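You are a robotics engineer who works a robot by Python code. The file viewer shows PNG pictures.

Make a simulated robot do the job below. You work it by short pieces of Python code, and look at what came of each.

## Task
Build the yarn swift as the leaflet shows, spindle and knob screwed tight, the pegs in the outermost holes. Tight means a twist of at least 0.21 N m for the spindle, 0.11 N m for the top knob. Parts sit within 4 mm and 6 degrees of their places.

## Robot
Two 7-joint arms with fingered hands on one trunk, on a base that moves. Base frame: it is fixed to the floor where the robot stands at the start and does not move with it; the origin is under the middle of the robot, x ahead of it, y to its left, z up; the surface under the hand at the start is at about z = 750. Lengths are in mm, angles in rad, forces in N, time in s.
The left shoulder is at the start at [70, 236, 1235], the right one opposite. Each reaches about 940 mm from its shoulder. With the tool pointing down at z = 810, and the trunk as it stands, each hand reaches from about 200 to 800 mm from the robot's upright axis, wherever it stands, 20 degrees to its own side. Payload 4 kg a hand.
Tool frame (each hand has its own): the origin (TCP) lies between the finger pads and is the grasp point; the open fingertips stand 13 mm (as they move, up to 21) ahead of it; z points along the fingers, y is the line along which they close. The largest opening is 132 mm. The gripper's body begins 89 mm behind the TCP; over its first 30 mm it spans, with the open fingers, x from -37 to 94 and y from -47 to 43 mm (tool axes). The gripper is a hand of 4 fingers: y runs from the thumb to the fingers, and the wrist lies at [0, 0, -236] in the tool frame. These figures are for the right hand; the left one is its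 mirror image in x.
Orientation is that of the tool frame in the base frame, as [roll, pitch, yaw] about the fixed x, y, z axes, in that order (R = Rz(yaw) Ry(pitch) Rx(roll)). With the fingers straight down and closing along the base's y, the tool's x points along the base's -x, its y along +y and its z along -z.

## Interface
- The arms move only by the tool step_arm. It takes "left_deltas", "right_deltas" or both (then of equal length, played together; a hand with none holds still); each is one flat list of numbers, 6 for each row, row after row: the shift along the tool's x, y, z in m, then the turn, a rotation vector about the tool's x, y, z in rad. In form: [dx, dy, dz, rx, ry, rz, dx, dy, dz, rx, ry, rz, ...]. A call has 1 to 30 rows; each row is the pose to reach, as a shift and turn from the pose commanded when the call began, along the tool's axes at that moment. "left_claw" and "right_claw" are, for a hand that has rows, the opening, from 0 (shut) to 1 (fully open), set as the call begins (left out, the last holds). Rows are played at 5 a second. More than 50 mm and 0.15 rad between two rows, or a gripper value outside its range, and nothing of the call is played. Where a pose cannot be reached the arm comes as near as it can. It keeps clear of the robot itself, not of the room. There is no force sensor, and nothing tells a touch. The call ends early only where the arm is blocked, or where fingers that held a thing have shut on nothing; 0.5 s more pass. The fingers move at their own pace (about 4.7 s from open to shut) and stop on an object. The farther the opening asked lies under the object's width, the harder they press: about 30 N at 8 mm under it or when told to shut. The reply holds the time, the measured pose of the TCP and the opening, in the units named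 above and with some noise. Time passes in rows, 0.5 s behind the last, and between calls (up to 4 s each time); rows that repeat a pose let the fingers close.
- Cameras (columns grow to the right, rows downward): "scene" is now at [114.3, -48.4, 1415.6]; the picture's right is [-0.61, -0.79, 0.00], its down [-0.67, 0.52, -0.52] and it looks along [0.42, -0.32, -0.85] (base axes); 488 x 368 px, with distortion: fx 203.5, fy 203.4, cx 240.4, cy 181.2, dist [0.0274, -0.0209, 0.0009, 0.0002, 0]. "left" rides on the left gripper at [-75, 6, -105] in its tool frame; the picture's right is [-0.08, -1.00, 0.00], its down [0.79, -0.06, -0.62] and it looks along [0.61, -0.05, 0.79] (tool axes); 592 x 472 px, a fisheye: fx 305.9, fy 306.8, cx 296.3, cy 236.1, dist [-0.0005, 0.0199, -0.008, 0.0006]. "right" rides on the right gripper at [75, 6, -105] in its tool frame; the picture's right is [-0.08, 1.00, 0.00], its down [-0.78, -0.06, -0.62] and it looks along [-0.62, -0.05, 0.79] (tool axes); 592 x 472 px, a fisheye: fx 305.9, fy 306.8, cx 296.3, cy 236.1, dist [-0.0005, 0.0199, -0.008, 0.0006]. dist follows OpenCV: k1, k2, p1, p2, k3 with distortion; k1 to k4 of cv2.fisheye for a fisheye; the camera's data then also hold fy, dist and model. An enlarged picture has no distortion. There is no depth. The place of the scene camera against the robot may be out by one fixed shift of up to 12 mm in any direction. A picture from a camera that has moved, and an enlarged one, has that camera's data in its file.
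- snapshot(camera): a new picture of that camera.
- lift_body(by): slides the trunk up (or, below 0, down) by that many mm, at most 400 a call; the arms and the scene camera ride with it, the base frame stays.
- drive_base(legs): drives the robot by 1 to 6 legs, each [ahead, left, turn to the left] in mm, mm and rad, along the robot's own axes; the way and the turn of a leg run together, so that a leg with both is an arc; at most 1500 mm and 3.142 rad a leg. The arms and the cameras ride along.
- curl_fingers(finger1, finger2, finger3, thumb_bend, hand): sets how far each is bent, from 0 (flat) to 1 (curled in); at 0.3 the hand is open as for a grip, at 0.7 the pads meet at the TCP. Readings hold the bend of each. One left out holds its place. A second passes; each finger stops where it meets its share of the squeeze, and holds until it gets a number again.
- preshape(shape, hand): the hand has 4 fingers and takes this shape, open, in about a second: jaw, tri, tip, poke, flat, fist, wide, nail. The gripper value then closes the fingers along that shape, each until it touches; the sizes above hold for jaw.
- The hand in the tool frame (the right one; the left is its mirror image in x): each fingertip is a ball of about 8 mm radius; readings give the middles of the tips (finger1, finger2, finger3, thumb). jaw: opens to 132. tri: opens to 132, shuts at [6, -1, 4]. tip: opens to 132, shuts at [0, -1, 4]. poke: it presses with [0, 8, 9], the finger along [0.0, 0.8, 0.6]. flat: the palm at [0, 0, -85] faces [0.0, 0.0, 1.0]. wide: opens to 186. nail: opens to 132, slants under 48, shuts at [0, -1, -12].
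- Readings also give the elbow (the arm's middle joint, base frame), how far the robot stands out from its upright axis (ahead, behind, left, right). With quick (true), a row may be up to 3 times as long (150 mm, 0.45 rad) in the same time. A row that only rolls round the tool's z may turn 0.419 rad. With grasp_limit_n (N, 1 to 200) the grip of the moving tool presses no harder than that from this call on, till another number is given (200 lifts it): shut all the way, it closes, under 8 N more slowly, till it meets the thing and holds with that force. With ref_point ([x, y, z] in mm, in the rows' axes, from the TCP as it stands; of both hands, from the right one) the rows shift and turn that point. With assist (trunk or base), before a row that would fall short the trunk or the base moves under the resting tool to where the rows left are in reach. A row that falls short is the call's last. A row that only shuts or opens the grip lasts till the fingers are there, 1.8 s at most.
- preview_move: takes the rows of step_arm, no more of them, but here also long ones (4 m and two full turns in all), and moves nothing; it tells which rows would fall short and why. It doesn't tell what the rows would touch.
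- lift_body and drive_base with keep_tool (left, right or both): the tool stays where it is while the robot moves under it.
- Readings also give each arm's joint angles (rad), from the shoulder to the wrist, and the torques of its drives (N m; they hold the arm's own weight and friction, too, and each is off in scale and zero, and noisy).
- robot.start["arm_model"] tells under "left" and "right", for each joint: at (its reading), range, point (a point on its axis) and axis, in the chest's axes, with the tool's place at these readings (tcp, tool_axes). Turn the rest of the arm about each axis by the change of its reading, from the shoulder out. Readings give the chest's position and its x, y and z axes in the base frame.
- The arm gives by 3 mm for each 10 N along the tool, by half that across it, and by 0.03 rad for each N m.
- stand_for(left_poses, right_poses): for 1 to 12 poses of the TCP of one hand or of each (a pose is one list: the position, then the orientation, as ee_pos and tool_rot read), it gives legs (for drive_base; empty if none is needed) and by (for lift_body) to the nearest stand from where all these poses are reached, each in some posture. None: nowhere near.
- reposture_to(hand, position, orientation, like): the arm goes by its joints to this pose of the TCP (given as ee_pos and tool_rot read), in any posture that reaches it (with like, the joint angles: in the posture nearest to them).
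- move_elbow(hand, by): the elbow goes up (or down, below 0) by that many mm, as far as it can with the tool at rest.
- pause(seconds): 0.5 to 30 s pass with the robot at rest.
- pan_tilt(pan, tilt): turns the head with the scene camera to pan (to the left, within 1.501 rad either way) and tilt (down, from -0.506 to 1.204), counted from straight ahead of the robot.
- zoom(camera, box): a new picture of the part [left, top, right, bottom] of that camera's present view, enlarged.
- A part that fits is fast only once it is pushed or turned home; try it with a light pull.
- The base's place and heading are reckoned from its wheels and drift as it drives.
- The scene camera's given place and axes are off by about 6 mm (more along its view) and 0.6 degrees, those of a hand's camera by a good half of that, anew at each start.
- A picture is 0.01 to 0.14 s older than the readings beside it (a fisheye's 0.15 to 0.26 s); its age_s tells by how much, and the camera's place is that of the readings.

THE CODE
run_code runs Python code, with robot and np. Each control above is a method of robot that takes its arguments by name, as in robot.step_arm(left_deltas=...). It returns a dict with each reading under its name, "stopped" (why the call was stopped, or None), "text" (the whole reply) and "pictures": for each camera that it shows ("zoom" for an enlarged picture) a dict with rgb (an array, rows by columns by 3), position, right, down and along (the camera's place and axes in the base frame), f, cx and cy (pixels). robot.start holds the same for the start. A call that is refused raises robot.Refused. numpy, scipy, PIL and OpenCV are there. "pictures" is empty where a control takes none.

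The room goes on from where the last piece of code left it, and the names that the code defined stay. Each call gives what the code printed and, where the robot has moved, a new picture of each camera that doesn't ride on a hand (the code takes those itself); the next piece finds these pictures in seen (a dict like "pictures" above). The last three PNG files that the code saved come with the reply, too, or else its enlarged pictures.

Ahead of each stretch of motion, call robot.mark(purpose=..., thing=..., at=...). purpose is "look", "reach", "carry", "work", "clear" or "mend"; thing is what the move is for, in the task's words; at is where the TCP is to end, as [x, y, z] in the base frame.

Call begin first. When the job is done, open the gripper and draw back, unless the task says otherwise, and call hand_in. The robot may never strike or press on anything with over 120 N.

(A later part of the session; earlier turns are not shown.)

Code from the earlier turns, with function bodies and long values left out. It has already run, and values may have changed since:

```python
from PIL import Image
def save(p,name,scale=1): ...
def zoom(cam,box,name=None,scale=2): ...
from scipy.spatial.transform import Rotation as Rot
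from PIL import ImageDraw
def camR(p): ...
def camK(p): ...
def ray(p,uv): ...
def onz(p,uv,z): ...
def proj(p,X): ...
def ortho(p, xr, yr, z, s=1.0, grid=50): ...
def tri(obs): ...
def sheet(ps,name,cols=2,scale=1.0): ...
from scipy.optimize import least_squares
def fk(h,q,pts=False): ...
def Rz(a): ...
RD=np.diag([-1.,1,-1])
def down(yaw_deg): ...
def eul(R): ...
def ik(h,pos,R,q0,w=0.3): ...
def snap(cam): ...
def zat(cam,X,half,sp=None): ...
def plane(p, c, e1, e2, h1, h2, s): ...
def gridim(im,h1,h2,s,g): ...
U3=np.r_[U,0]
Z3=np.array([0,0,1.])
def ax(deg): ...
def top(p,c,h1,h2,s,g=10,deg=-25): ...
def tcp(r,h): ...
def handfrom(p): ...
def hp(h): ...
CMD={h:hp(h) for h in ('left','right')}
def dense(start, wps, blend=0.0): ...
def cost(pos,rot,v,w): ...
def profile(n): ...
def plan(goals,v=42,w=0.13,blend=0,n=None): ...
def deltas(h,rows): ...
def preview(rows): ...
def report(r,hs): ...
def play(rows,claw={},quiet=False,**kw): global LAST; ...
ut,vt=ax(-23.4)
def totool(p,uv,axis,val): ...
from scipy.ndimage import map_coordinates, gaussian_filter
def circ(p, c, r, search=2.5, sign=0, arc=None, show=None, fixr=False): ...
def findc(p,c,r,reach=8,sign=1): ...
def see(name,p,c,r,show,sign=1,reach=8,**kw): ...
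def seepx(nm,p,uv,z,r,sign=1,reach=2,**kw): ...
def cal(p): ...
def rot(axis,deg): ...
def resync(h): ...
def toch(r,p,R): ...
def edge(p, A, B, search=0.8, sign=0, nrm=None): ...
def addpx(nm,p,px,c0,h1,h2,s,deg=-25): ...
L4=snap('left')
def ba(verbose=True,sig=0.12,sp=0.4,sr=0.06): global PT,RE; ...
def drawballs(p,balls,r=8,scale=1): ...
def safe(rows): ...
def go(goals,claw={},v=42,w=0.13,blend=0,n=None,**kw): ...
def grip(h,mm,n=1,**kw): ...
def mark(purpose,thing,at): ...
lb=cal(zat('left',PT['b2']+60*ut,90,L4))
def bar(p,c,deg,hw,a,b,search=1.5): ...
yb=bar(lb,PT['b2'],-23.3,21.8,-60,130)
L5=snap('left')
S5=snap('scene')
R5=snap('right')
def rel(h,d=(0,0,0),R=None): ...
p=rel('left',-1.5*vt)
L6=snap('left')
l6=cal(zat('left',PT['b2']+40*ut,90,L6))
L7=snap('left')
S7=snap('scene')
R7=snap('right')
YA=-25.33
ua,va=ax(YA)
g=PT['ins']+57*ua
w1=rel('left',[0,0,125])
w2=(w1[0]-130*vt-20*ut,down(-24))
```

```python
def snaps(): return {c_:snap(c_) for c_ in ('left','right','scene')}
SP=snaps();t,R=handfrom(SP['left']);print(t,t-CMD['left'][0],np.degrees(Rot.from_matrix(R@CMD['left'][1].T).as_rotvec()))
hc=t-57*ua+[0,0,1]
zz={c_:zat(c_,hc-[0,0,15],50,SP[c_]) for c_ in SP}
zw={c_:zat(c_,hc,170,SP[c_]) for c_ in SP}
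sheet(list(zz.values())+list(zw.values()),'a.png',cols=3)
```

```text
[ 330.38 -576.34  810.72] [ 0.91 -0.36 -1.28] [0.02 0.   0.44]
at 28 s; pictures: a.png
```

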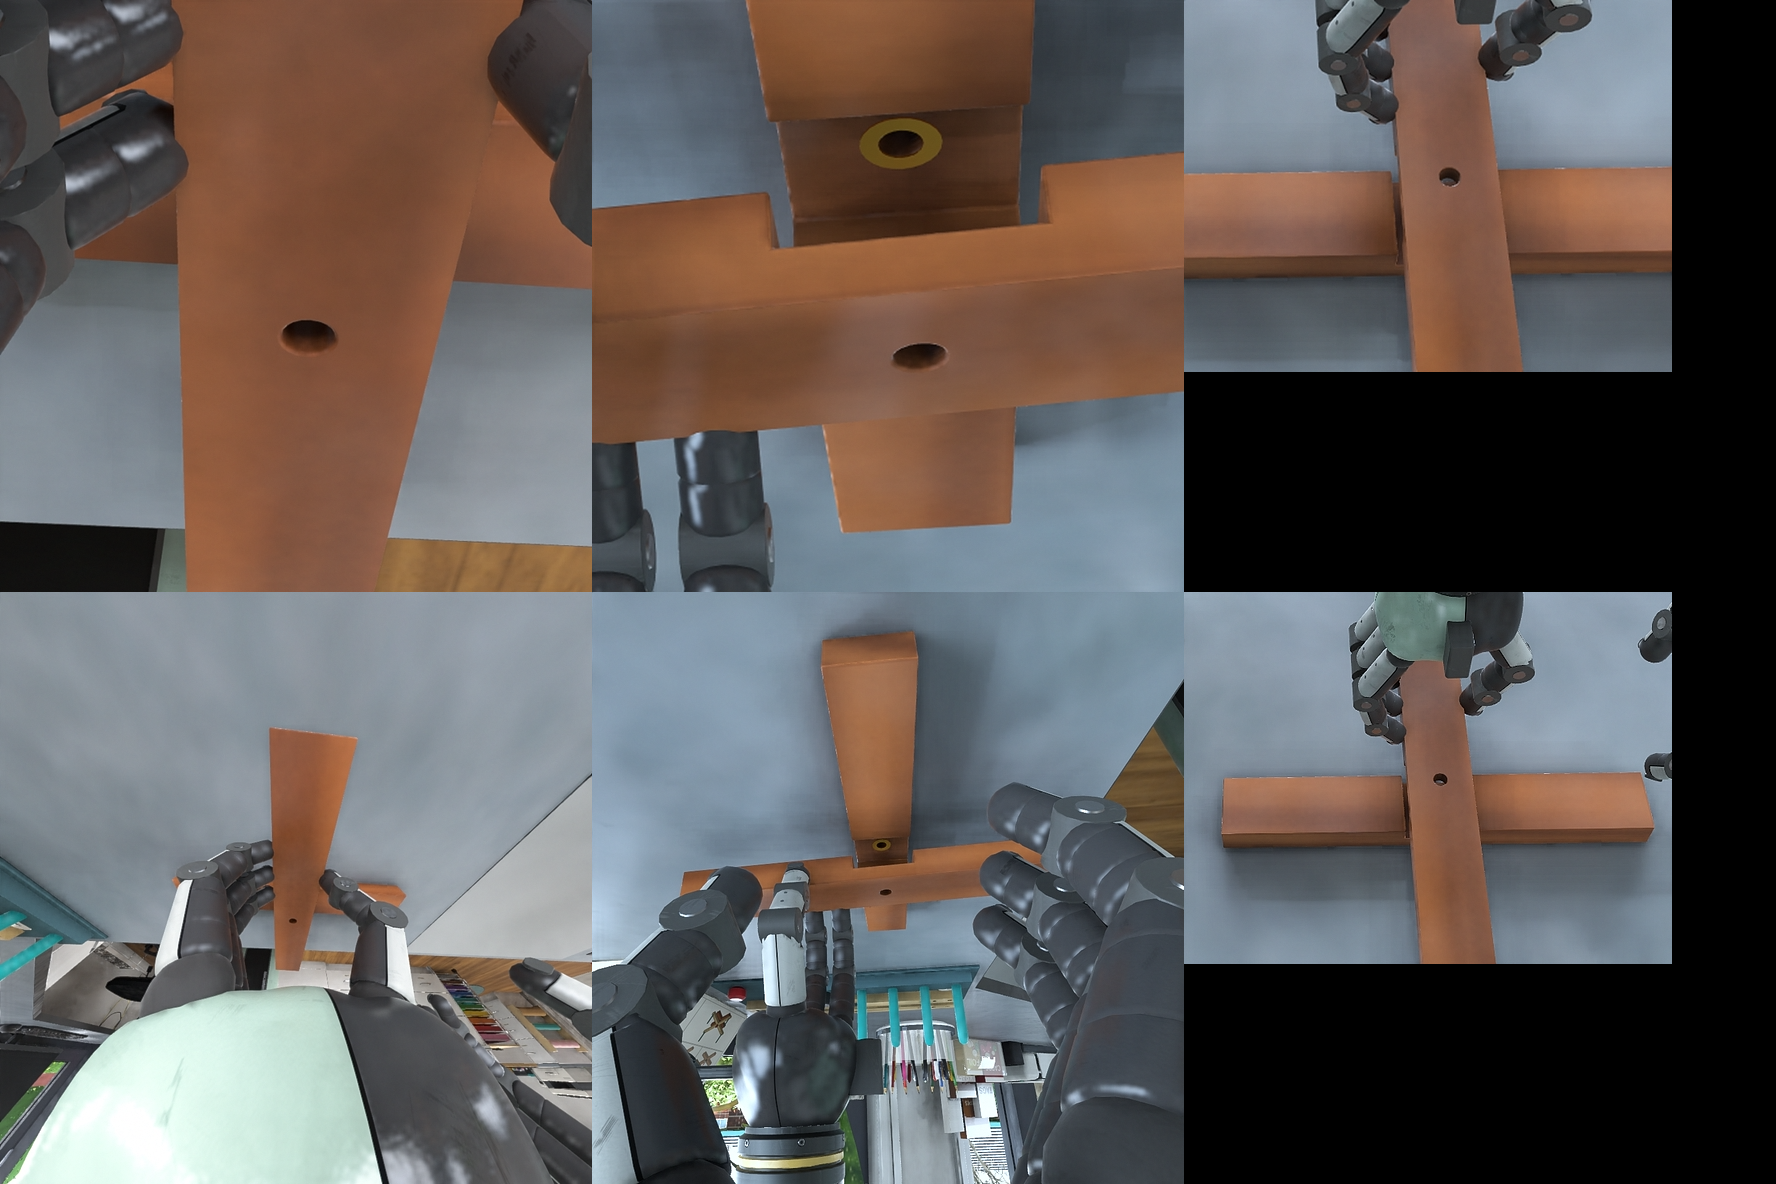

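```python
def seg(A,B,step=4):
    A=np.array(A,float);B=np.array(B,float);n=max(3,int(np.linalg.norm(B-A)/step));s=(np.arange(n)+0.5)/n
    return np.c_[A+s[:,None]*(B-A),np.tile((B-A)/np.linalg.norm(B-A),(n,1))]
def ring(c,r,n=24,a0=0,a1=360):
    a=np.radians(np.linspace(a0,a1,n,endpoint=False));return np.c_[np.array(c)+r*np.c_[np.cos(a),np.sin(a),0*a],-np.sin(a),np.cos(a),0*a]
def fitm(views,pos,R,free=(0,1,2,3,4,5),searches=(4,2,1,0.6),draw=None,thr=2.5):
    # views: list of (picture, model points n x 6 or function(pos,R,cam)); pose of the model is refined
    pos=np.array(pos,float);R=np.array(R);free=list(free)
    V_=[(cal(p),gaussian_filter(np.asarray(p['rgb']).astype(float),(0.7,0.7,0)),m) for p,m in views]
    for se in searches:
        data=[]
        for q,img,m in V_:
            if callable(m): m=m(R.T@(q['position']-pos))
            X=m[:,:3]@R.T+pos;uv=proj(q,X);tg=proj(q,X+0.2*m[:,3:]@R.T)-uv;tg/=np.linalg.norm(tg,axis=1,keepdims=True)+1e-12;nn=np.c_[-tg[:,1],tg[:,0]]
            sc=q['f']/((X-q['position'])@q['along']);H,W=img.shape[:2]
            os_=np.linspace(-1,1,41)[None,:]*np.maximum(se*sc,1.5)[:,None]
            I=0
            for k in (-2,0,2):
                S=uv[:,None,:]+os_[:,:,None]*nn[:,None,:]+k*tg[:,None,:]
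                I=I+np.stack([map_coordinates(img[:,:,c_],[S[...,1],S[...,0]],order=2,mode='nearest') for c_ in range(3)],-1)/3
            G=np.linalg.norm(np.gradient(I,axis=1),axis=2)/(os_[:,1]-os_[:,0])[:,None];j=G.argmax(1);ii=np.arange(len(j))
            ok=(j>0)&(j<40)&(G[ii,j]>thr)&(uv[:,0]>3)&(uv[:,0]<W-3)&(uv[:,1]>3)&(uv[:,1]<H-3)&(sc>0)
            data.append((q,m[ok,:3],(uv+os_[ii,j][:,None]*nn)[ok],nn[ok],sc[ok]))
        def res(x):
            y=np.zeros(6);y[free]=x;Rn=Rot.from_rotvec(np.radians(y[3:])).as_matrix()@R
            return np.concatenate([((proj(q,m@Rn.T+pos+y[:3])-e)*nn).sum(1)/sc for q,m,e,nn,sc in data if len(m)]+[x*0.01])
        s=least_squares(res,np.zeros(len(free)),loss='cauchy',f_scale=max(0.12,se*0.15))
        y=np.zeros(6);y[free]=s.x;pos=pos+y[:3];R=Rot.from_rotvec(np.radians(y[3:])).as_matrix()@R
    print('fit',pos,'rpy',np.degrees(eul(R)),'med %.2f'%np.median(np.abs(s.fun)),[len(d[1]) for d in data])
    if draw is not None:
        for q,img,m in V_:
            if callable(m): m=m(R.T@(q['position']-pos))
            im=Image.fromarray(np.asarray(q['rgb']));d=ImageDraw.Draw(im)
            for x,y in proj(q,m[:,:3]@R.T+pos): d.ellipse([x-.6,y-.6,x+1.0,y+1.0],fill=(0,255,0))
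            draw.append(im)
    return pos,R
def barmodel(L,W,gap=0,holes=()):
    m=[]
    for s in (1,-1):
        m+=[seg((-L/2,s*W/2,0),(-gap,s*W/2,0)),seg((gap,s*W/2,0),(L/2,s*W/2,0)),seg((s*L/2,-W/2,0),(s*L/2,W/2,0))]
        if gap: m.append(seg((s*gap,-W/2,0),(s*gap,W/2,0)))
    for c_,r_ in holes: m.append(ring(c_,r_))
    return np.vstack(m)
MB2=barmodel(300,44,0,[((0,0,0),4.6)]);MB1=barmodel(300,44,22.4,[((0,0,-10.3),4.05)])
h0,e=tri([(cal(zz['left']),(308,337)),(cal(zz['right']),(328,356)),(cal(zz['scene']),(265,177))]);print(h0,e)
dr=[]
pb,Rb=fitm([(p,MB2) for p in list(zz.values())+list(zw.values())],h0,Rz(np.radians(YA+0.4))@rot([0,1,0],-2),draw=dr)
sheet(dr,'a.png',cols=3)
for c_ in ('right','scene'):
    p1,R1_=fitm([(zz[c_],MB1),(zw[c_],MB1)],[*PT['ins'][:2],775],Rz(np.radians(YA+90)),free=(0,1,5),searches=(1.5,0.8,0.5))
p1,R1_=fitm([(d_[c_],MB1) for d_ in (zz,zw) for c_ in ('right','scene')],[*PT['ins'][:2],775],Rz(np.radians(YA+90)),free=(0,1,2,5),searches=(1.5,0.8,0.5))
pb2,Rb2=fitm([(d_[c_],MB2) for d_ in (zz,zw) for c_ in ('right','scene')],pb,Rb,searches=(1.5,0.8,0.5))
```

```text
[ 276.81 -551.17  809.62] [0.5, 0.4, 0.2]
fit [ 277.03 -551.12  810.14] rpy [ -1.32  -2.13 -25.32] med 0.19 [75, 73, 98, 184, 122, 120]
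fit [ 278.42 -550.57  775.  ] rpy [ 0.    0.   64.73] med 0.13 [81, 152]
fit [ 278.18 -551.8   775.  ] rpy [ 0.    0.   64.59] med 0.18 [97, 155]
fit [ 277.92 -551.52  775.8 ] rpy [ 0.    0.   64.67] med 0.17 [85, 93, 154, 156]
fit [ 276.88 -550.97  810.19] rpy [ -1.36  -2.02 -25.29] med 0.11 [73, 98, 120, 124]
at 28 s; pictures: a.png
```

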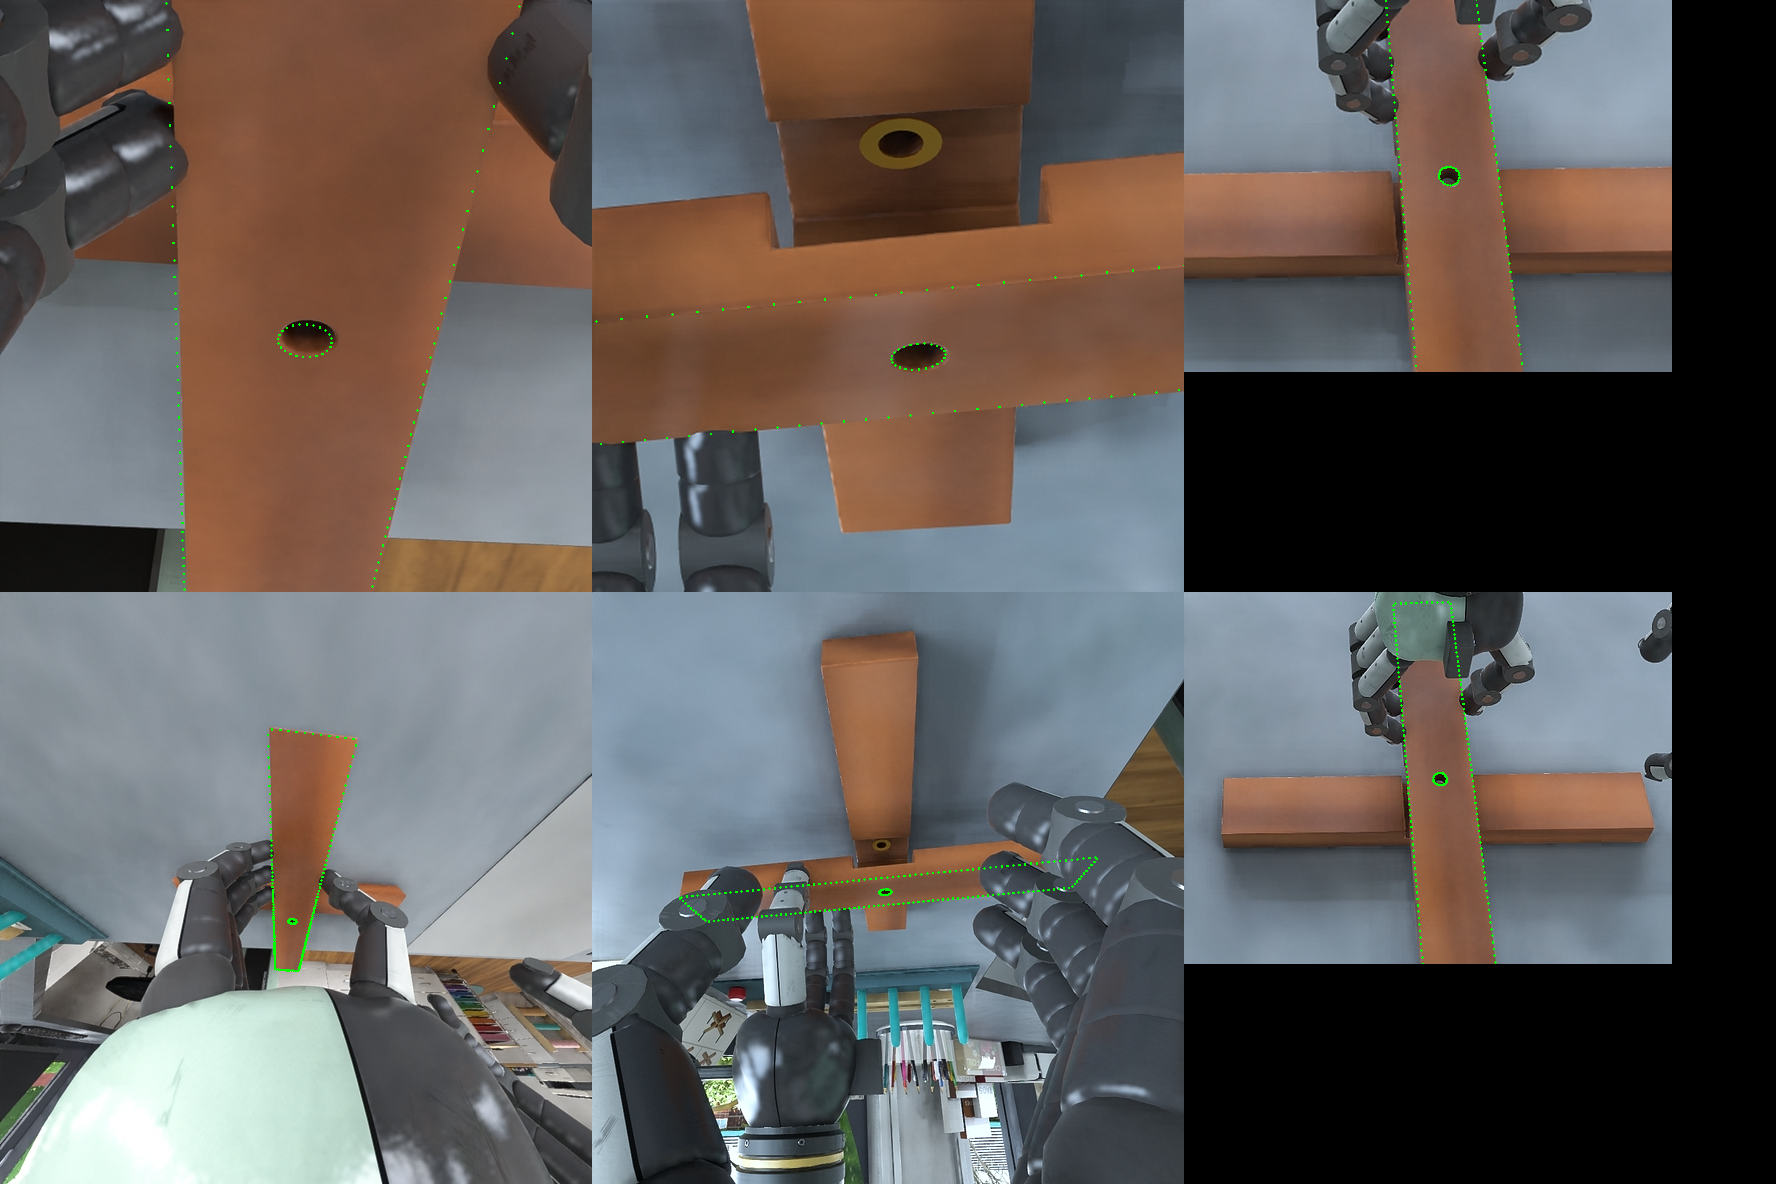

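```python
def objgoal(h,pos,R,pt,Rt,hand=None):
    t,Rh=hand or hp(h);dR=Rt@R.T
    tn=np.array(pt,float)+dR@(t-pos)
    return (CMD[h][0]+tn-t,dR@CMD[h][1])
B1=p1.copy();RA=Rz(np.radians(YA))
r=go({'left':[objgoal('left',pb2,Rb2,B1+[0,0,25],RA),objgoal('left',pb2,Rb2,B1+[0,0,15],RA)]},v=8,w=0.03)
def measure(M,pos,R,cams=('right','scene'),halves=(50,170),at=None,name='a.png',**kw):
    global SP,ZZ
    SP=snaps();at=pos if at is None else at
    ZZ=[zat(c_,at,h_,SP[c_]) for h_ in halves for c_ in cams];dr=[]
    o=fitm([(p,M) for p in ZZ],pos,R,draw=dr,**kw);sheet(dr,name,cols=len(cams));return o
```

```text
left at [ 332.79 -576.3   791.68] err [2.29 0.22 1.16] rot err deg [0.12 0.1  0.53] gap 38.9
   q [1.587, 0.209, -2.04, 1.414, -1.133, 0.124, -1.6] tq [22.53, 0.2, 5.64, 0.16, -0.1, -0.02, 0.22]
   tips [[-21.9, 27.9, 5.1], [-0.6, 29.1, 5.6], [22.6, 29.0, 4.9], [0.5, -27.6, 2.9]]
at 29 s; pictures: scene
```

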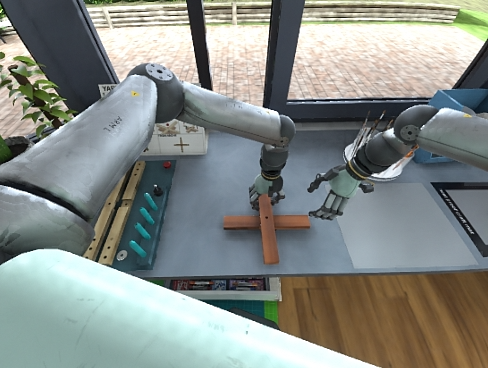

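```python
pb2,Rb2=measure(MB2,B1+[0,0,15],RA)
p1,R1_=fitm([(p,MB1) for p in ZZ],B1,Rz(np.radians(YA+90)),free=(0,1,2,5),searches=(1.5,0.8,0.5))
print((pb2-p1)@RA,(pb2-B1)@RA)
```

```text
fit [ 279.65 -552.24  791.62] rpy [ -3.24   0.85 -24.93] med 0.10 [3, 92, 83, 121]
fit [ 277.92 -551.52  775.8 ] rpy [ 0.    0.   64.69] med 0.16 [105, 89, 164, 155]
[ 1.87  0.09 15.82] [ 1.86  0.09 15.82]
at 29 s; pictures: a.png
```

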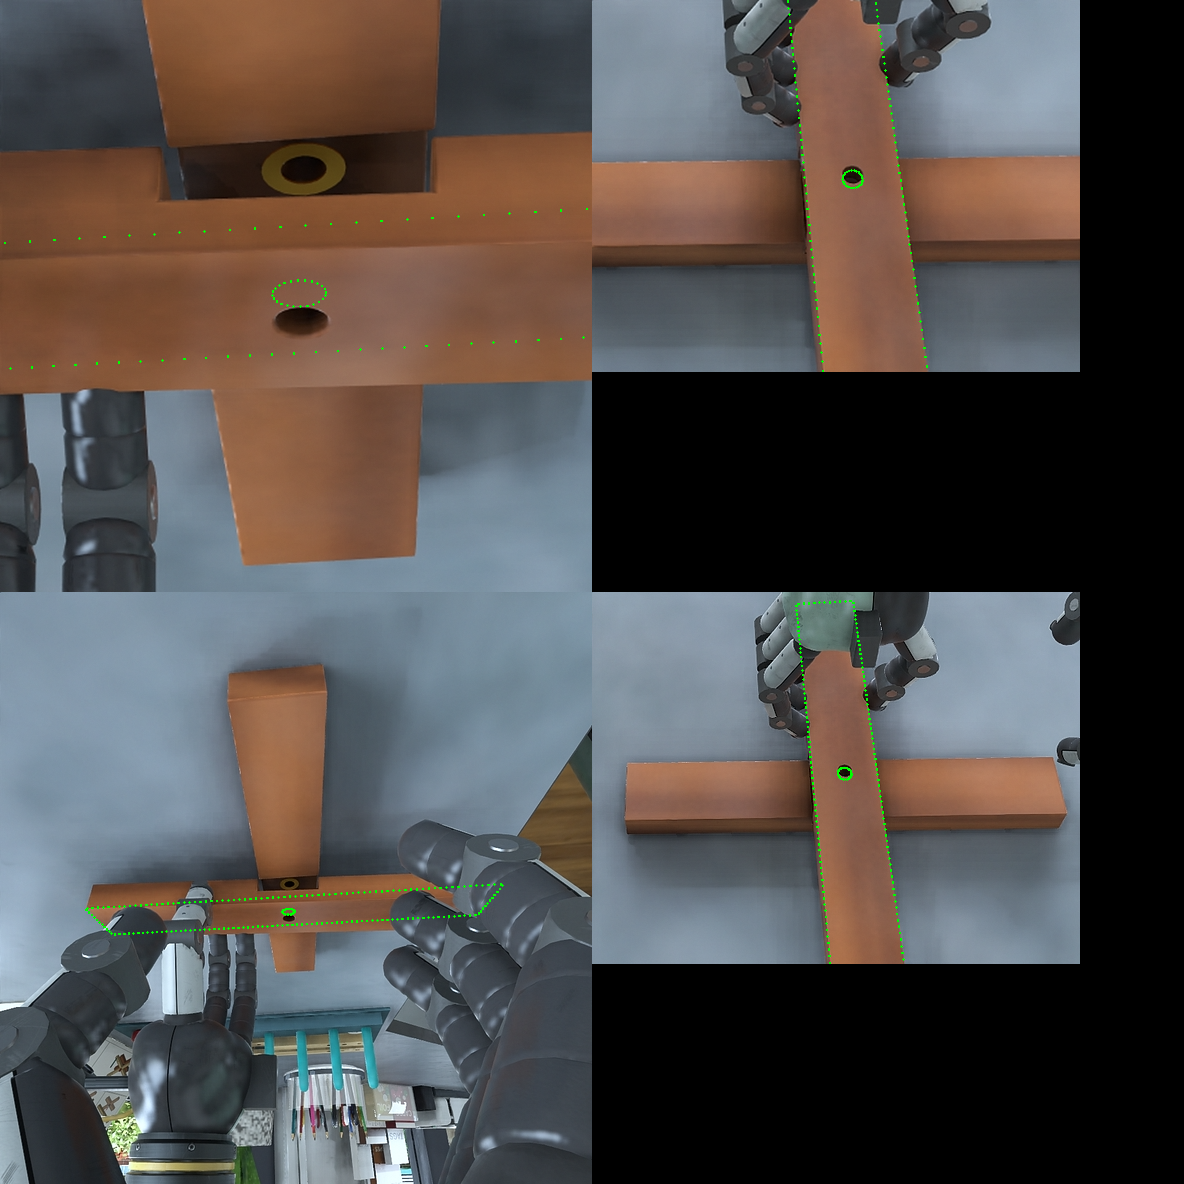

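```python
h0,e=tri([(cal(ZZ[0]),(302,321)),(cal(ZZ[1]),(260,175))]);print(h0,e)
dr=[]
pb2,Rb2=fitm([(p,MB2) for p in ZZ],h0,RA@rot([0,1,0],1.5),draw=dr,searches=(2,1,0.6),thr=1.5)
print((pb2-B1)@RA)
t,R=handfrom(SP['left']);print(t,R.T@(pb2-t),np.degrees(eul(R@RD)))
lz=[zat('left',pb2,60,SP['left']),zat('left',pb2,170,SP['left'])]
fitm([(p,MB2) for p in ZZ+lz],pb2,Rb2,draw=dr,searches=(2,1,0.6),thr=1.5)
a=zat('right',B1-22*va+22*ua,12,SP['right']);b=zat('scene',B1,30,SP['scene'])
sheet(dr[:2]+dr[-2:]+[a,b],'a.png',cols=3)
```

```text
[ 279.62 -551.36  796.58] [0.2, 0.2]
fit [ 279.67 -551.44  796.9 ] rpy [  0.53   2.51 -25.21] med 0.10 [73, 108, 142, 145]
[ 1.55  0.82 21.11]
[ 332.79 -576.3   791.68] [58.8   0.37 -3.  ] [  1.42   2.16 -24.79]
fit [ 279.8  -551.54  796.69] rpy [  0.47   2.27 -25.14] med 0.19 [70, 107, 141, 144, 108, 179]
at 29 s; pictures: a.png
```

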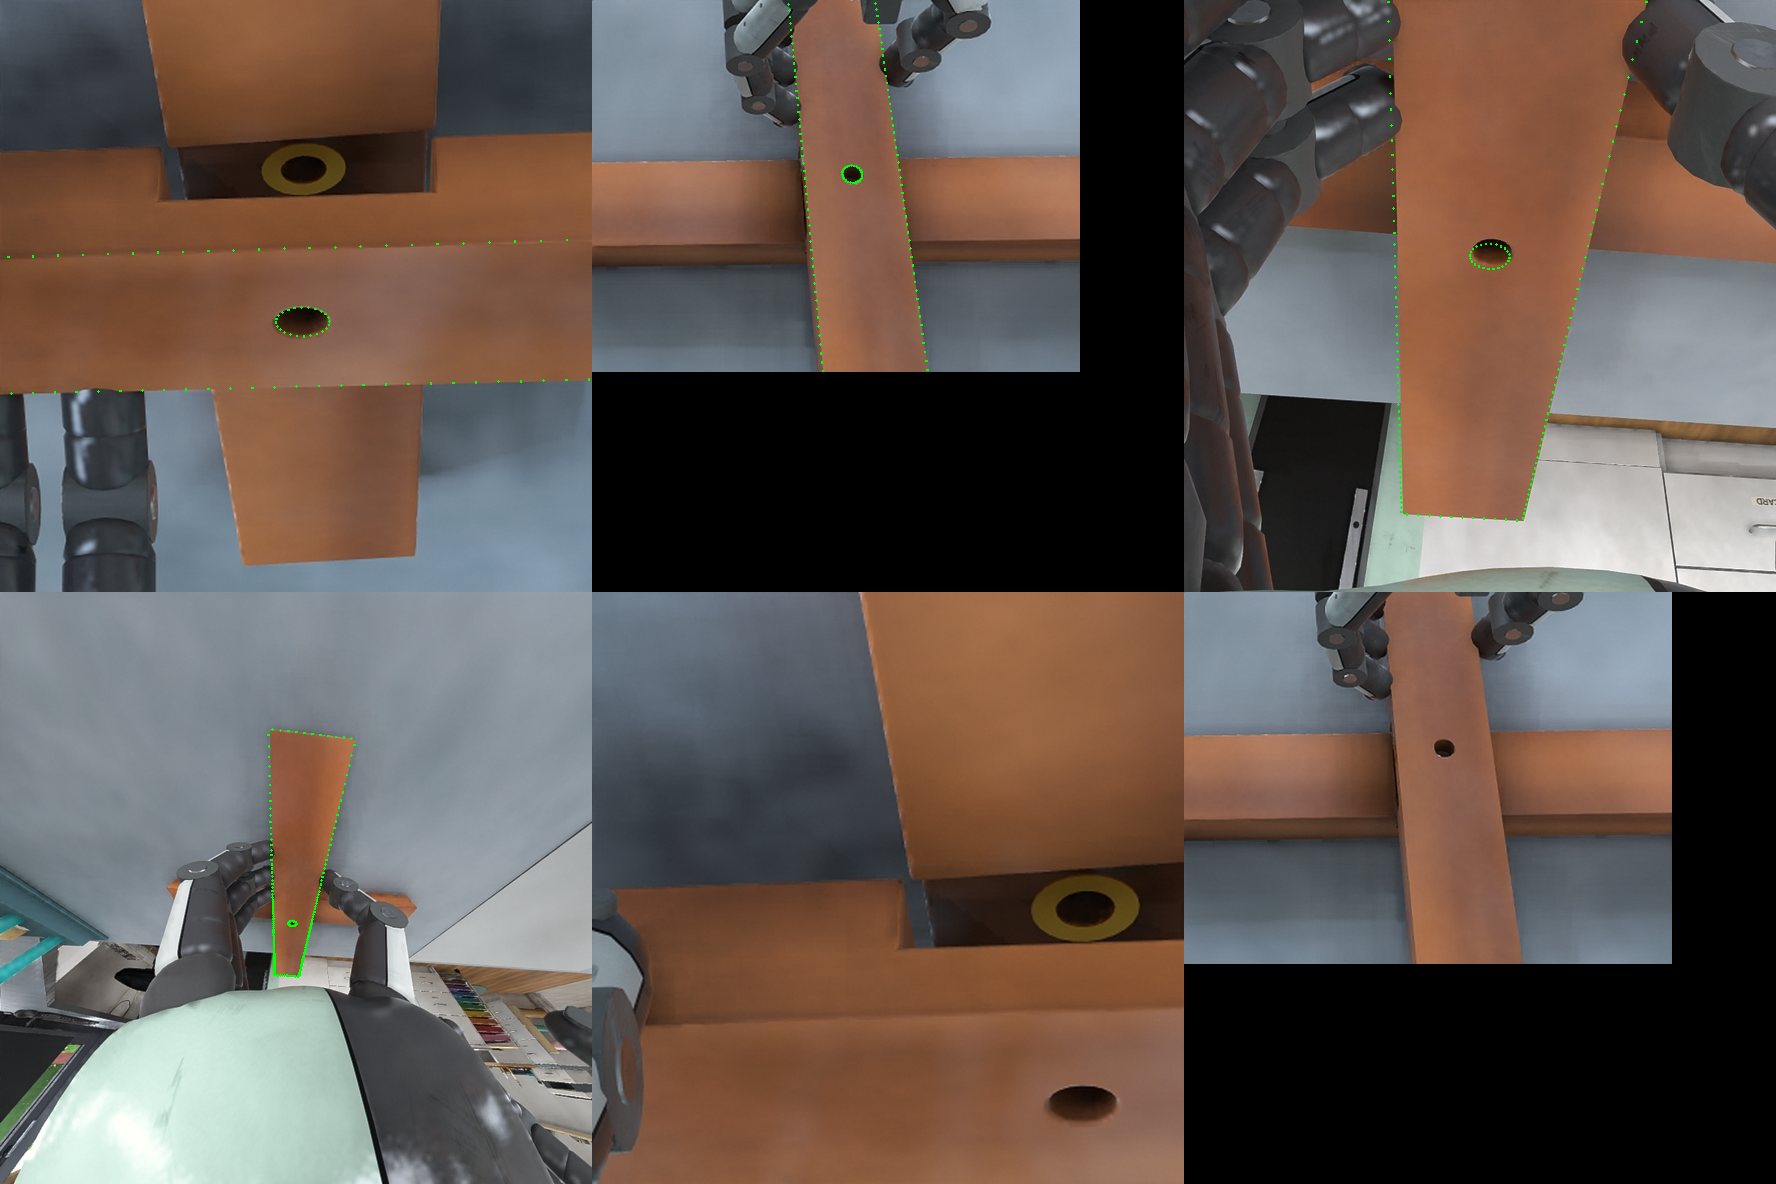

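```python
r=go({'left':[rel('left',-1.55*ua-0.82*va+[0,0,2.5],rot(Z3,-0.1))]},n=2)
```

```text
left at [ 330.77 -576.53  792.01] err [ 2.03  0.07 -1.01] rot err deg [-0.02  0.03  0.54] gap 39.2
   q [1.587, 0.209, -2.037, 1.426, -1.134, 0.115, -1.588] tq [25.55, 0.59, 6.3, -0.63, -0.07, 0.09, 0.16]
   tips [[-21.9, 27.9, 5.1], [-0.6, 29.1, 5.6], [22.6, 29.0, 4.9], [0.5, -27.6, 2.9]]
at 30 s; pictures: scene
```

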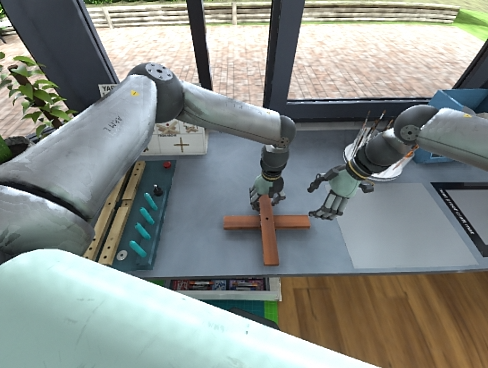

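```python
def hole3(guess,r,cams=('right','scene'),reach=10,sign=1,SP_=None):
    ob=[]
    for c_ in cams:
        q=cal(zat(c_,guess,25,SP_[c_] if SP_ else None));c1,r1,e=circ(q,findc(q,guess,r,reach,sign),r,1.2,sign);ob.append((q,proj(q,c1)))
    X,e=tri(ob);print('hole',X,e);return X
def chk():
    global pb2,Rb2,p1
    h0=hole3(hp('left')[0]-58*ua+[0,0,3],4.6)
    pb2,Rb2=measure(MB2,h0,RA@rot([0,1,0],0.7),searches=(2.5,1,0.6),thr=1.5)
    p1,R1_=fitm([(p,MB1) for p in ZZ],B1,Rz(np.radians(YA+90)),free=(0,1,2,5),searches=(1.5,0.8,0.5))
    print('offset',(pb2-p1)@RA)
chk()
```

```text
hole [ 276.97 -551.51  793.02] [0.2, 0.2]
fit [ 276.58 -551.41  793.39] rpy [ -0.05  -0.45 -25.32] med 0.13 [68, 106, 139, 142]
fit [ 278.07 -551.57  775.76] rpy [ 0.    0.   64.62] med 0.16 [94, 91, 163, 156]
offset [-1.41 -0.49 17.63]
at 30 s; pictures: a.png
```

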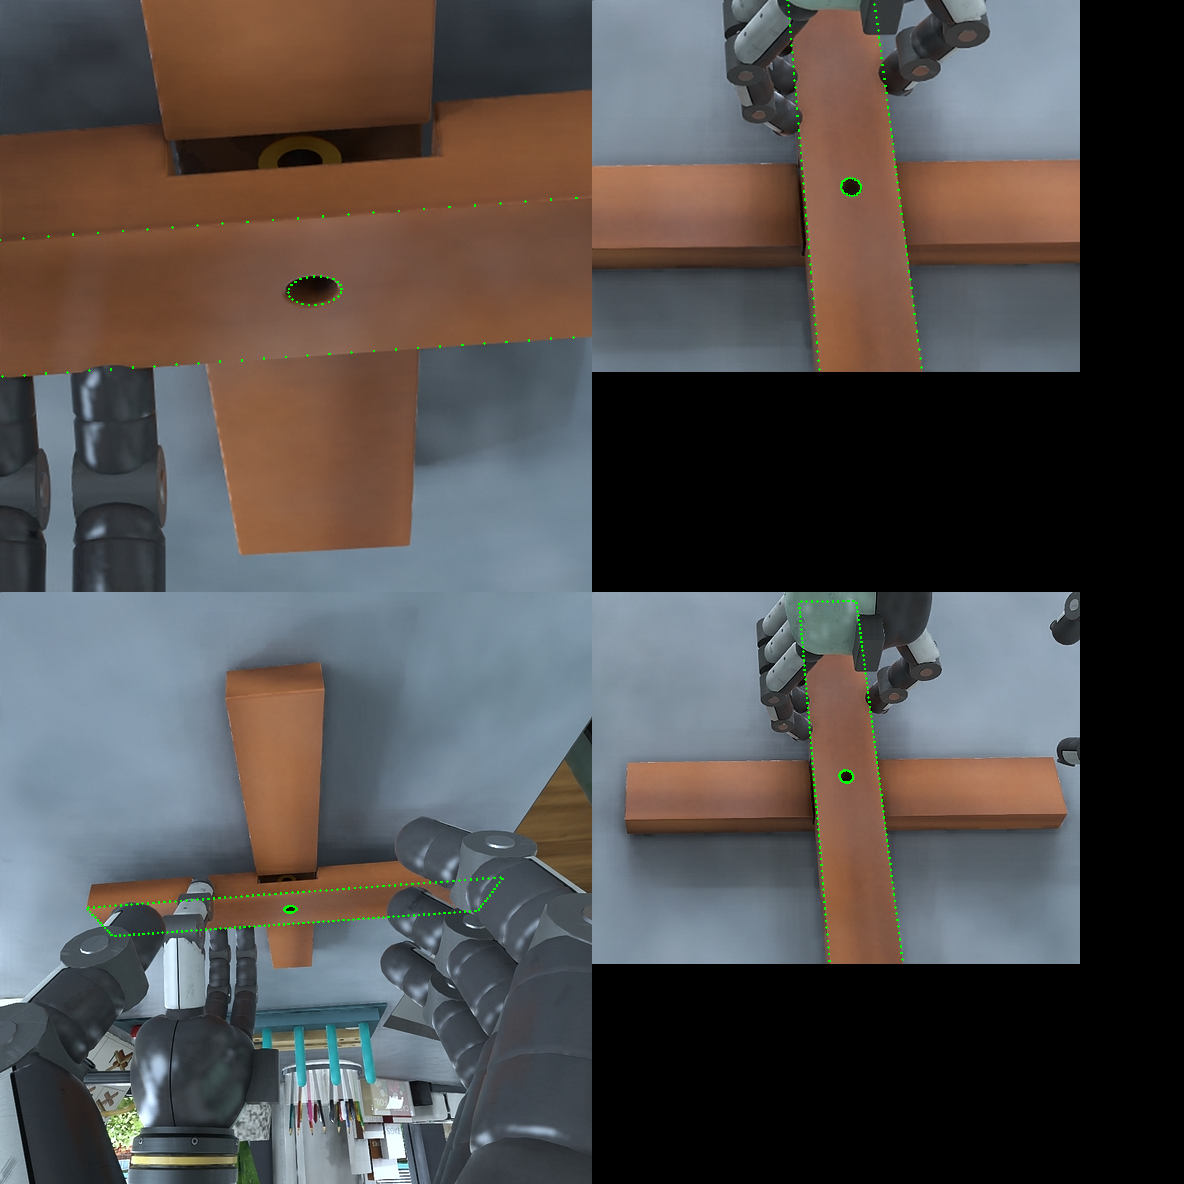

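```python
r=go({'left':[objgoal('left',pb2,Rb2,p1+[0,0,12.5]-0.2*ua-0.1*va,RA)]},n=2)
```

```text
left at [ 332.09 -577.73  785.78] err [ 2.1  -0.96 -1.65] rot err deg [-0.06 -0.16  0.2 ] gap 38.6
   q [1.576, 0.201, -2.044, 1.403, -1.126, 0.122, -1.607] tq [23.51, 0.72, 6.37, -0.6, 0.03, 0.06, 0.11]
   tips [[-23.7, 27.1, 5.4], [0.1, 26.5, 5.1], [23.3, 26.5, 5.4], [0.8, -28.2, 3.6]]
at 31 s; pictures: scene
```

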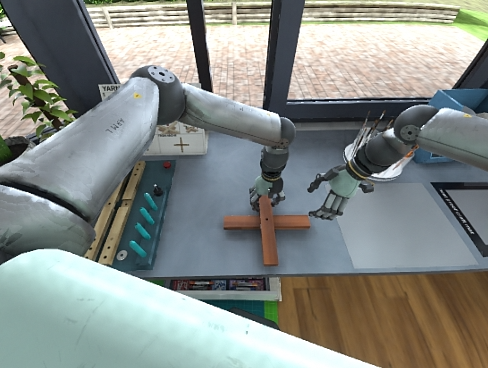

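```python
chk()
```

```text
hole [ 277.73 -551.71  787.71] [0.1, 0.1]
fit [ 277.62 -551.65  787.89] rpy [  0.75  -0.35 -25.65] med 0.11 [72, 108, 152, 132]
fit [ 277.91 -551.69  775.55] rpy [ 0.    0.   64.59] med 0.17 [81, 101, 151, 150]
offset [-0.29 -0.09 12.35]
at 31 s; pictures: a.png
```

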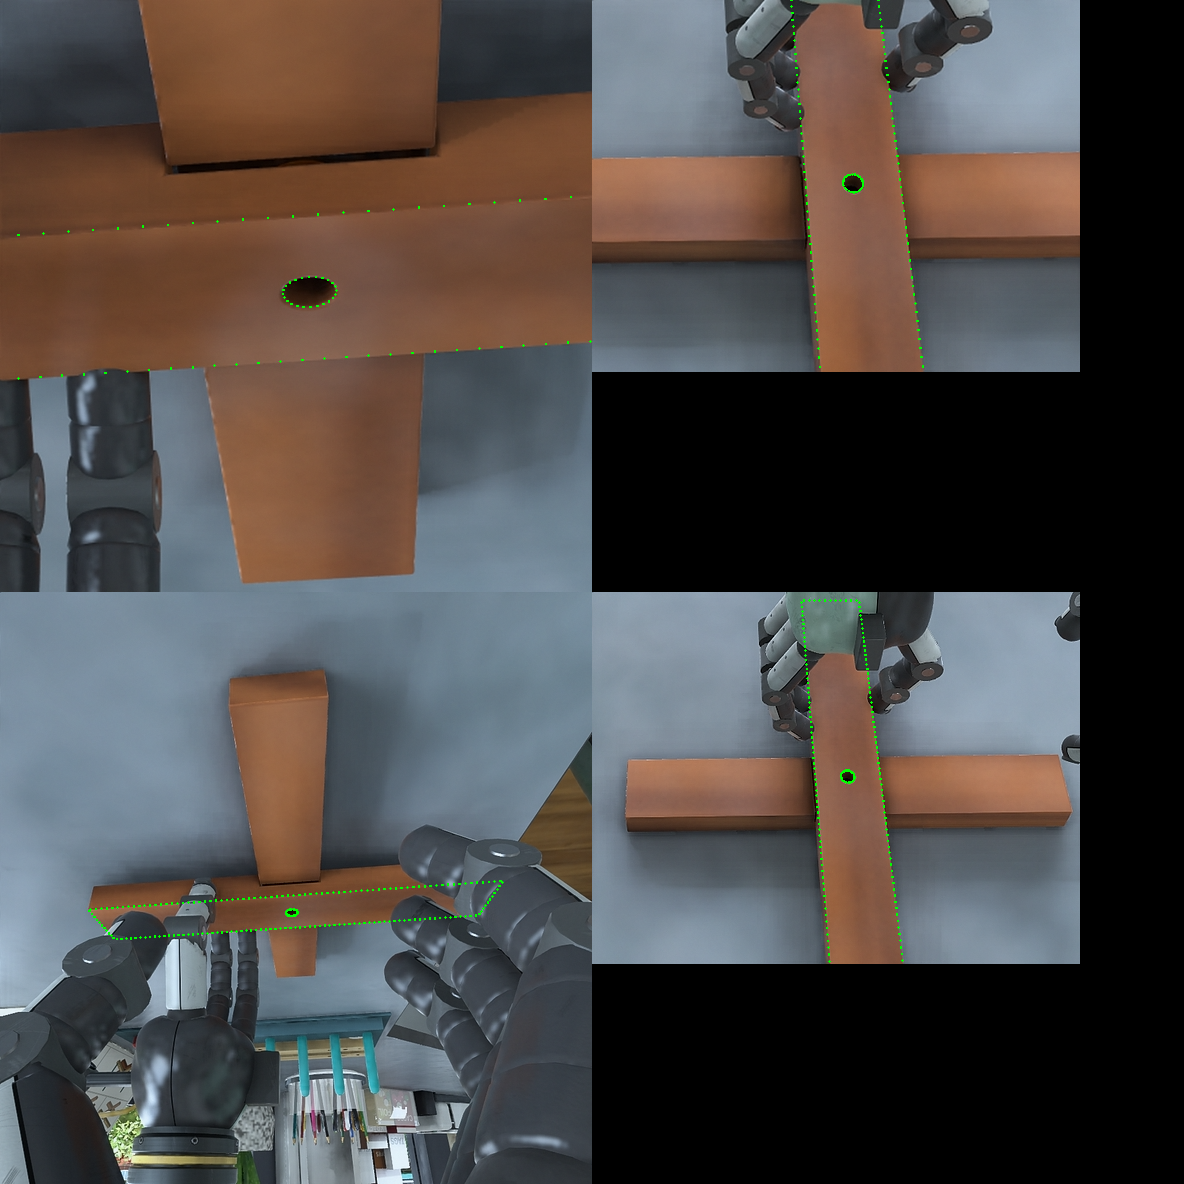

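```python
gl=rel('left',0.2*ua+[0,0,-13.5])
mark('work','second base bar into the lap of the first',gl[0])
r=go({'left':[gl]},v=4)
```

```text
left at [ 332.53 -576.67  775.18] err [2.36 0.19 1.25] rot err deg [ 0.   -0.11  0.16] gap 38.6
   q [1.555, 0.194, -2.054, 1.381, -1.11, 0.117, -1.62] tq [24.18, 1.23, 6.25, -1.42, -0.03, 0.06, 0.0]
   tips [[-23.7, 27.1, 5.4], [0.1, 26.5, 5.1], [23.3, 26.5, 5.4], [0.8, -28.2, 3.6]]
at 32 s; pictures: scene
```

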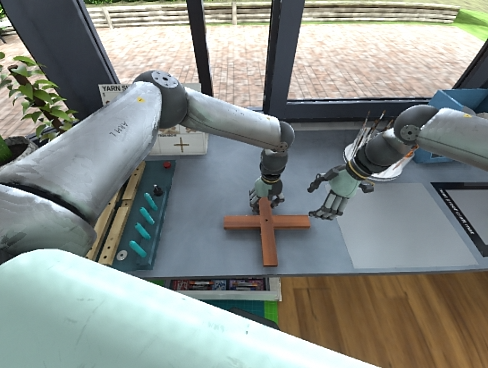

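```python
chk()
```

```text
hole [ 278.46 -551.76  776.45] [0.2, 0.2]
fit [ 278.17 -551.62  776.8 ] rpy [  0.9   -0.09 -25.57] med 0.14 [71, 104, 143, 136]
fit [ 278.13 -552.32  775.69] rpy [ 0.    0.   64.46] med 0.17 [81, 119, 162, 166]
offset [-0.26  0.65  1.11]
at 32 s; pictures: a.png
```

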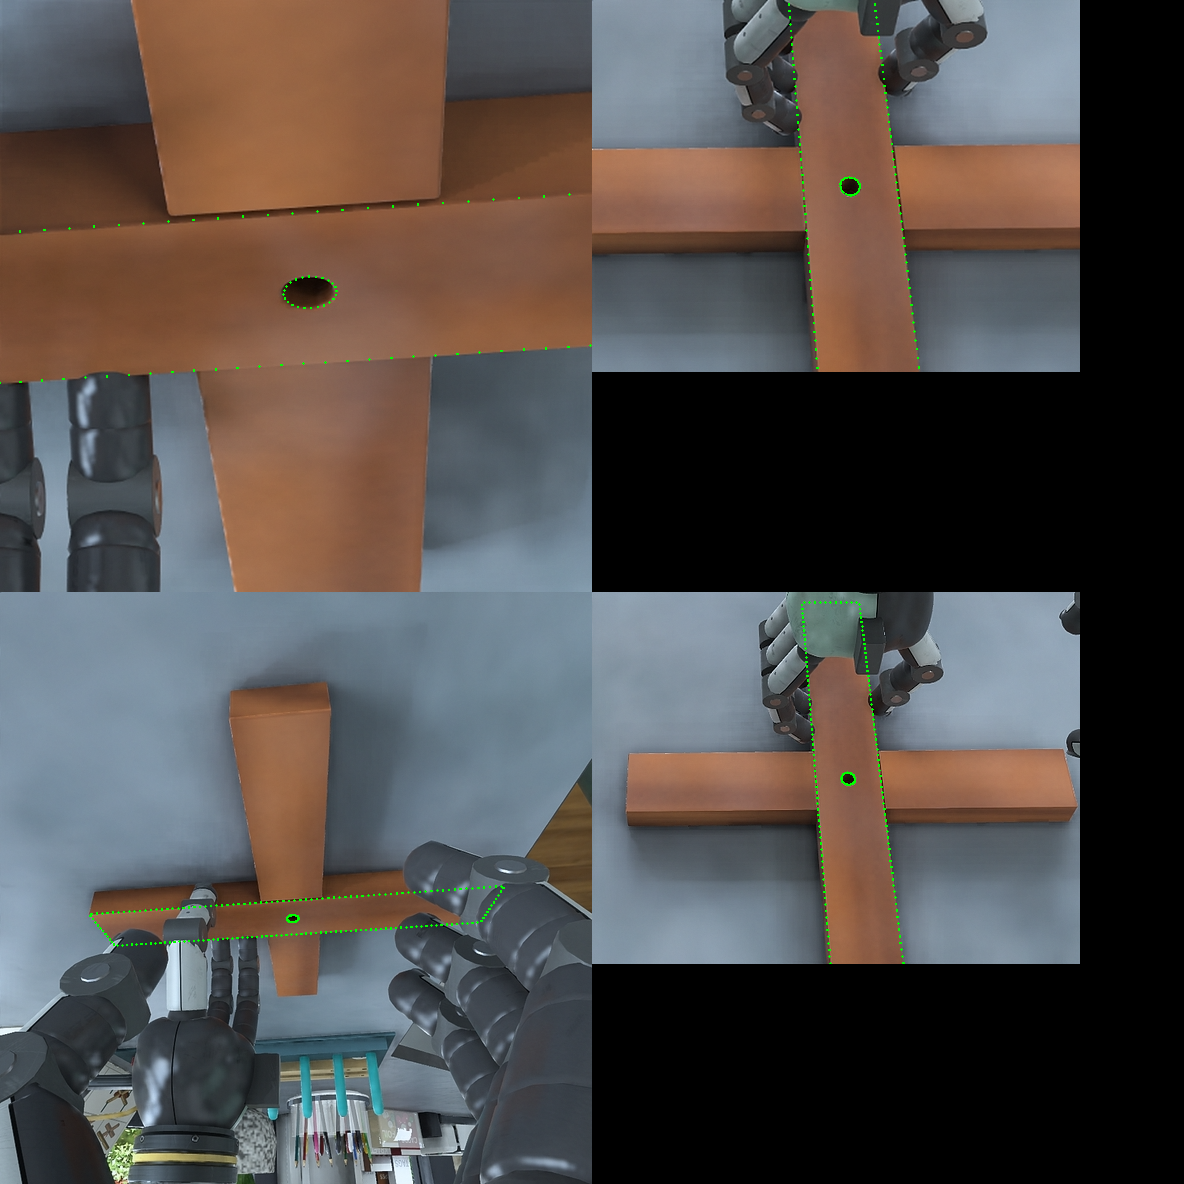

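```python
r=go({'left':[rel('left',[0,0,-3.5],rot(va,-1.0)@rot(ua,-0.8))]},n=2)
chk()
```

```text
left at [ 332.79 -576.94  774.18] err [ 2.62 -0.07  3.76] rot err deg [0.28 0.11 0.25] gap 38.8
   q [1.553, 0.202, -2.054, 1.393, -1.1, 0.096, -1.616] tq [20.88, 0.68, 4.52, -2.15, 0.23, -0.51, 0.11]
   tips [[-23.7, 27.1, 5.4], [0.1, 26.5, 5.1], [23.3, 26.5, 5.4], [0.8, -28.2, 3.6]]
hole [ 278.66 -551.94  775.36] [0.2, 0.2]
fit [ 278.8  -551.94  775.42] rpy [  0.19  -0.08 -25.59] med 0.13 [73, 106, 164, 142]
fit [ 278.14 -552.32  775.54] rpy [ 0.    0.   64.47] med 0.16 [91, 115, 175, 172]
offset [ 0.43  0.62 -0.12]
at 33 s; pictures: scene, a.png
```

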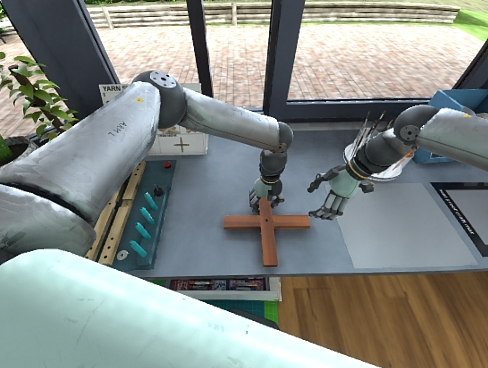

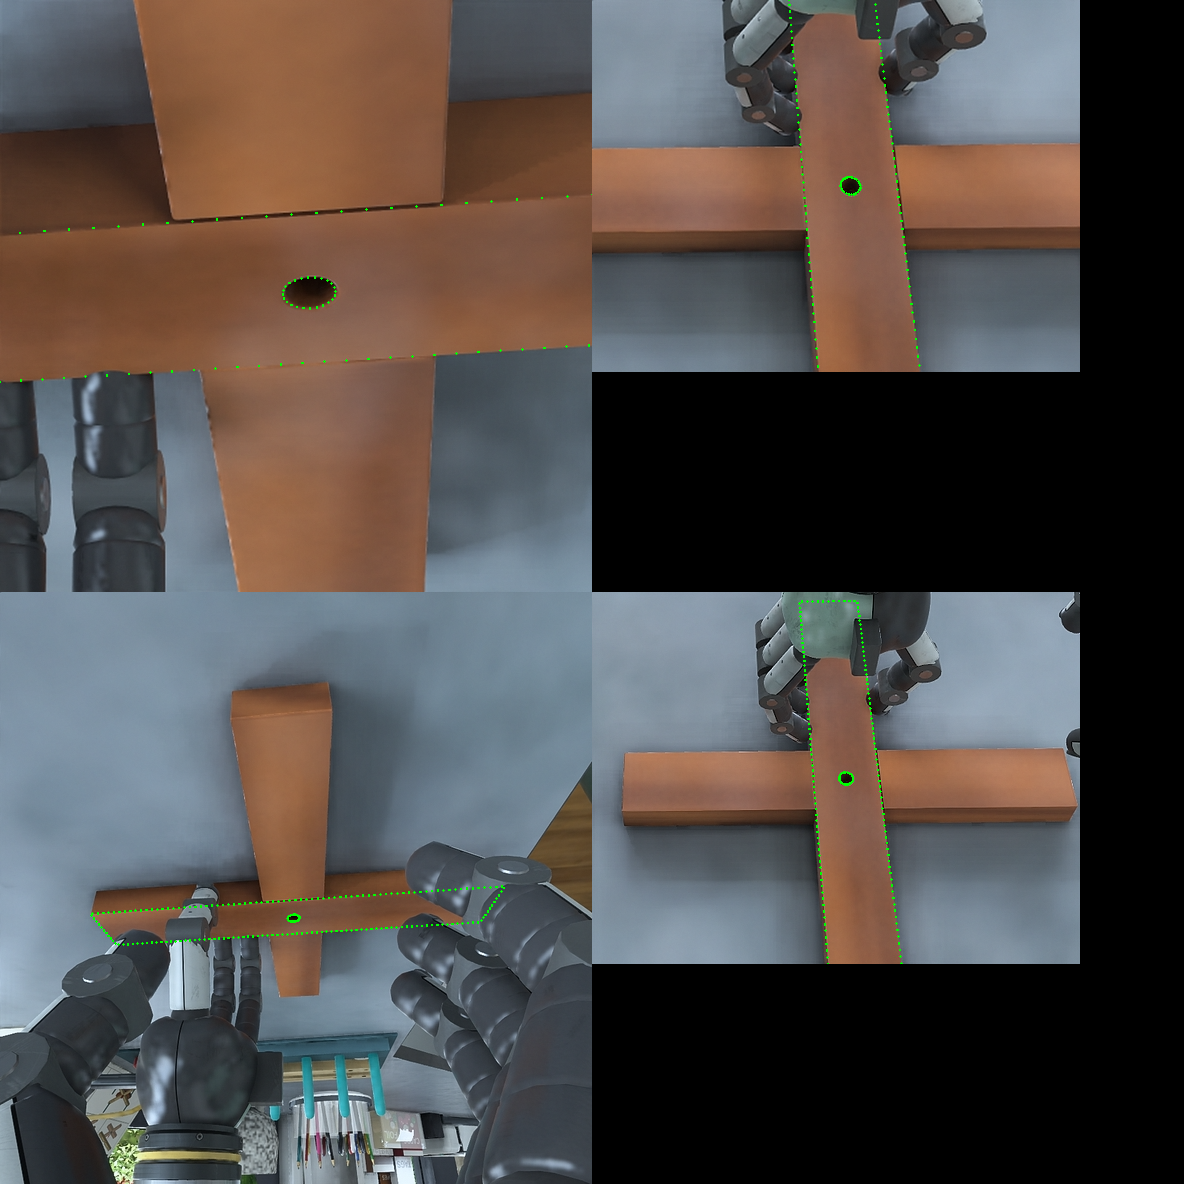

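```python
B1=p1.copy();YA=-25.55;ua,va=ax(YA);RA=Rz(np.radians(YA))
mark('clear','second base bar',CMD['left'][0]+[0,0,60])
r=play({'left':[rel('left',[0,0,2])]*3},{'left':56},quiet=True)
SPX=PT['sptop'].copy()
gS=np.array([SPX[0],SPX[1],858.]);RS=down(-8.3)
RR=rot(ua,25)@down(YA+90)
gR=B1-134*va;gR[2]=800
mark('reach','spindle (left hand); end of the base bar, to steady it (right hand)',[SPX[0],SPX[1],792])
r=robot.preshape(shape='tip',hand='right');print(r['right_fingertips'])
w1=rel('left',[0,0,70]);w2=(gS-100*vt+20*ut+[0,0,45],down(-12))
r=go({'left':[w1,w2,(gS,RS)],'right':[(gR,RR)]},{'right':62},v=40,blend=35)
```

```text
[[22.7, 97.8, -7.9], [0.3, 73.9, 5.8], [-23.5, 97.1, -7.9], [0.0, -73.7, 3.5]]
left at [ 561.31 -241.25  858.69] err [-0.51 -1.82  0.69] rot err deg [ 0.26 -0.33  0.32] gap 55.7
   q [1.862, 1.194, -2.176, 1.702, -1.229, 0.061, -2.039] tq [15.98, -6.24, 6.57, -0.16, -0.1, -0.08, 0.14]
   tips [[-22.6, 35.6, 4.5], [0.2, 35.8, 5.4], [22.9, 35.8, 5.1], [-1.1, -36.1, 2.9]]
right at [ 220.38 -674.02  799.69] err [ 0.03 -0.81 -0.31] rot err deg [-0.09 -0.01  0.07] gap 62.4
   q [1.449, 0.583, -1.852, 1.534, -0.96, 0.258, -0.908] tq [19.7, 1.47, 7.71, 1.49, 0.46, 0.33, 0.17]
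   tips [[22.5, 101.6, -12.1], [0.4, 39.9, 4.7], [-23.0, 102.4, -11.3], [-0.3, -40.0, 3.6]]
at 39 s; pictures: scene
```

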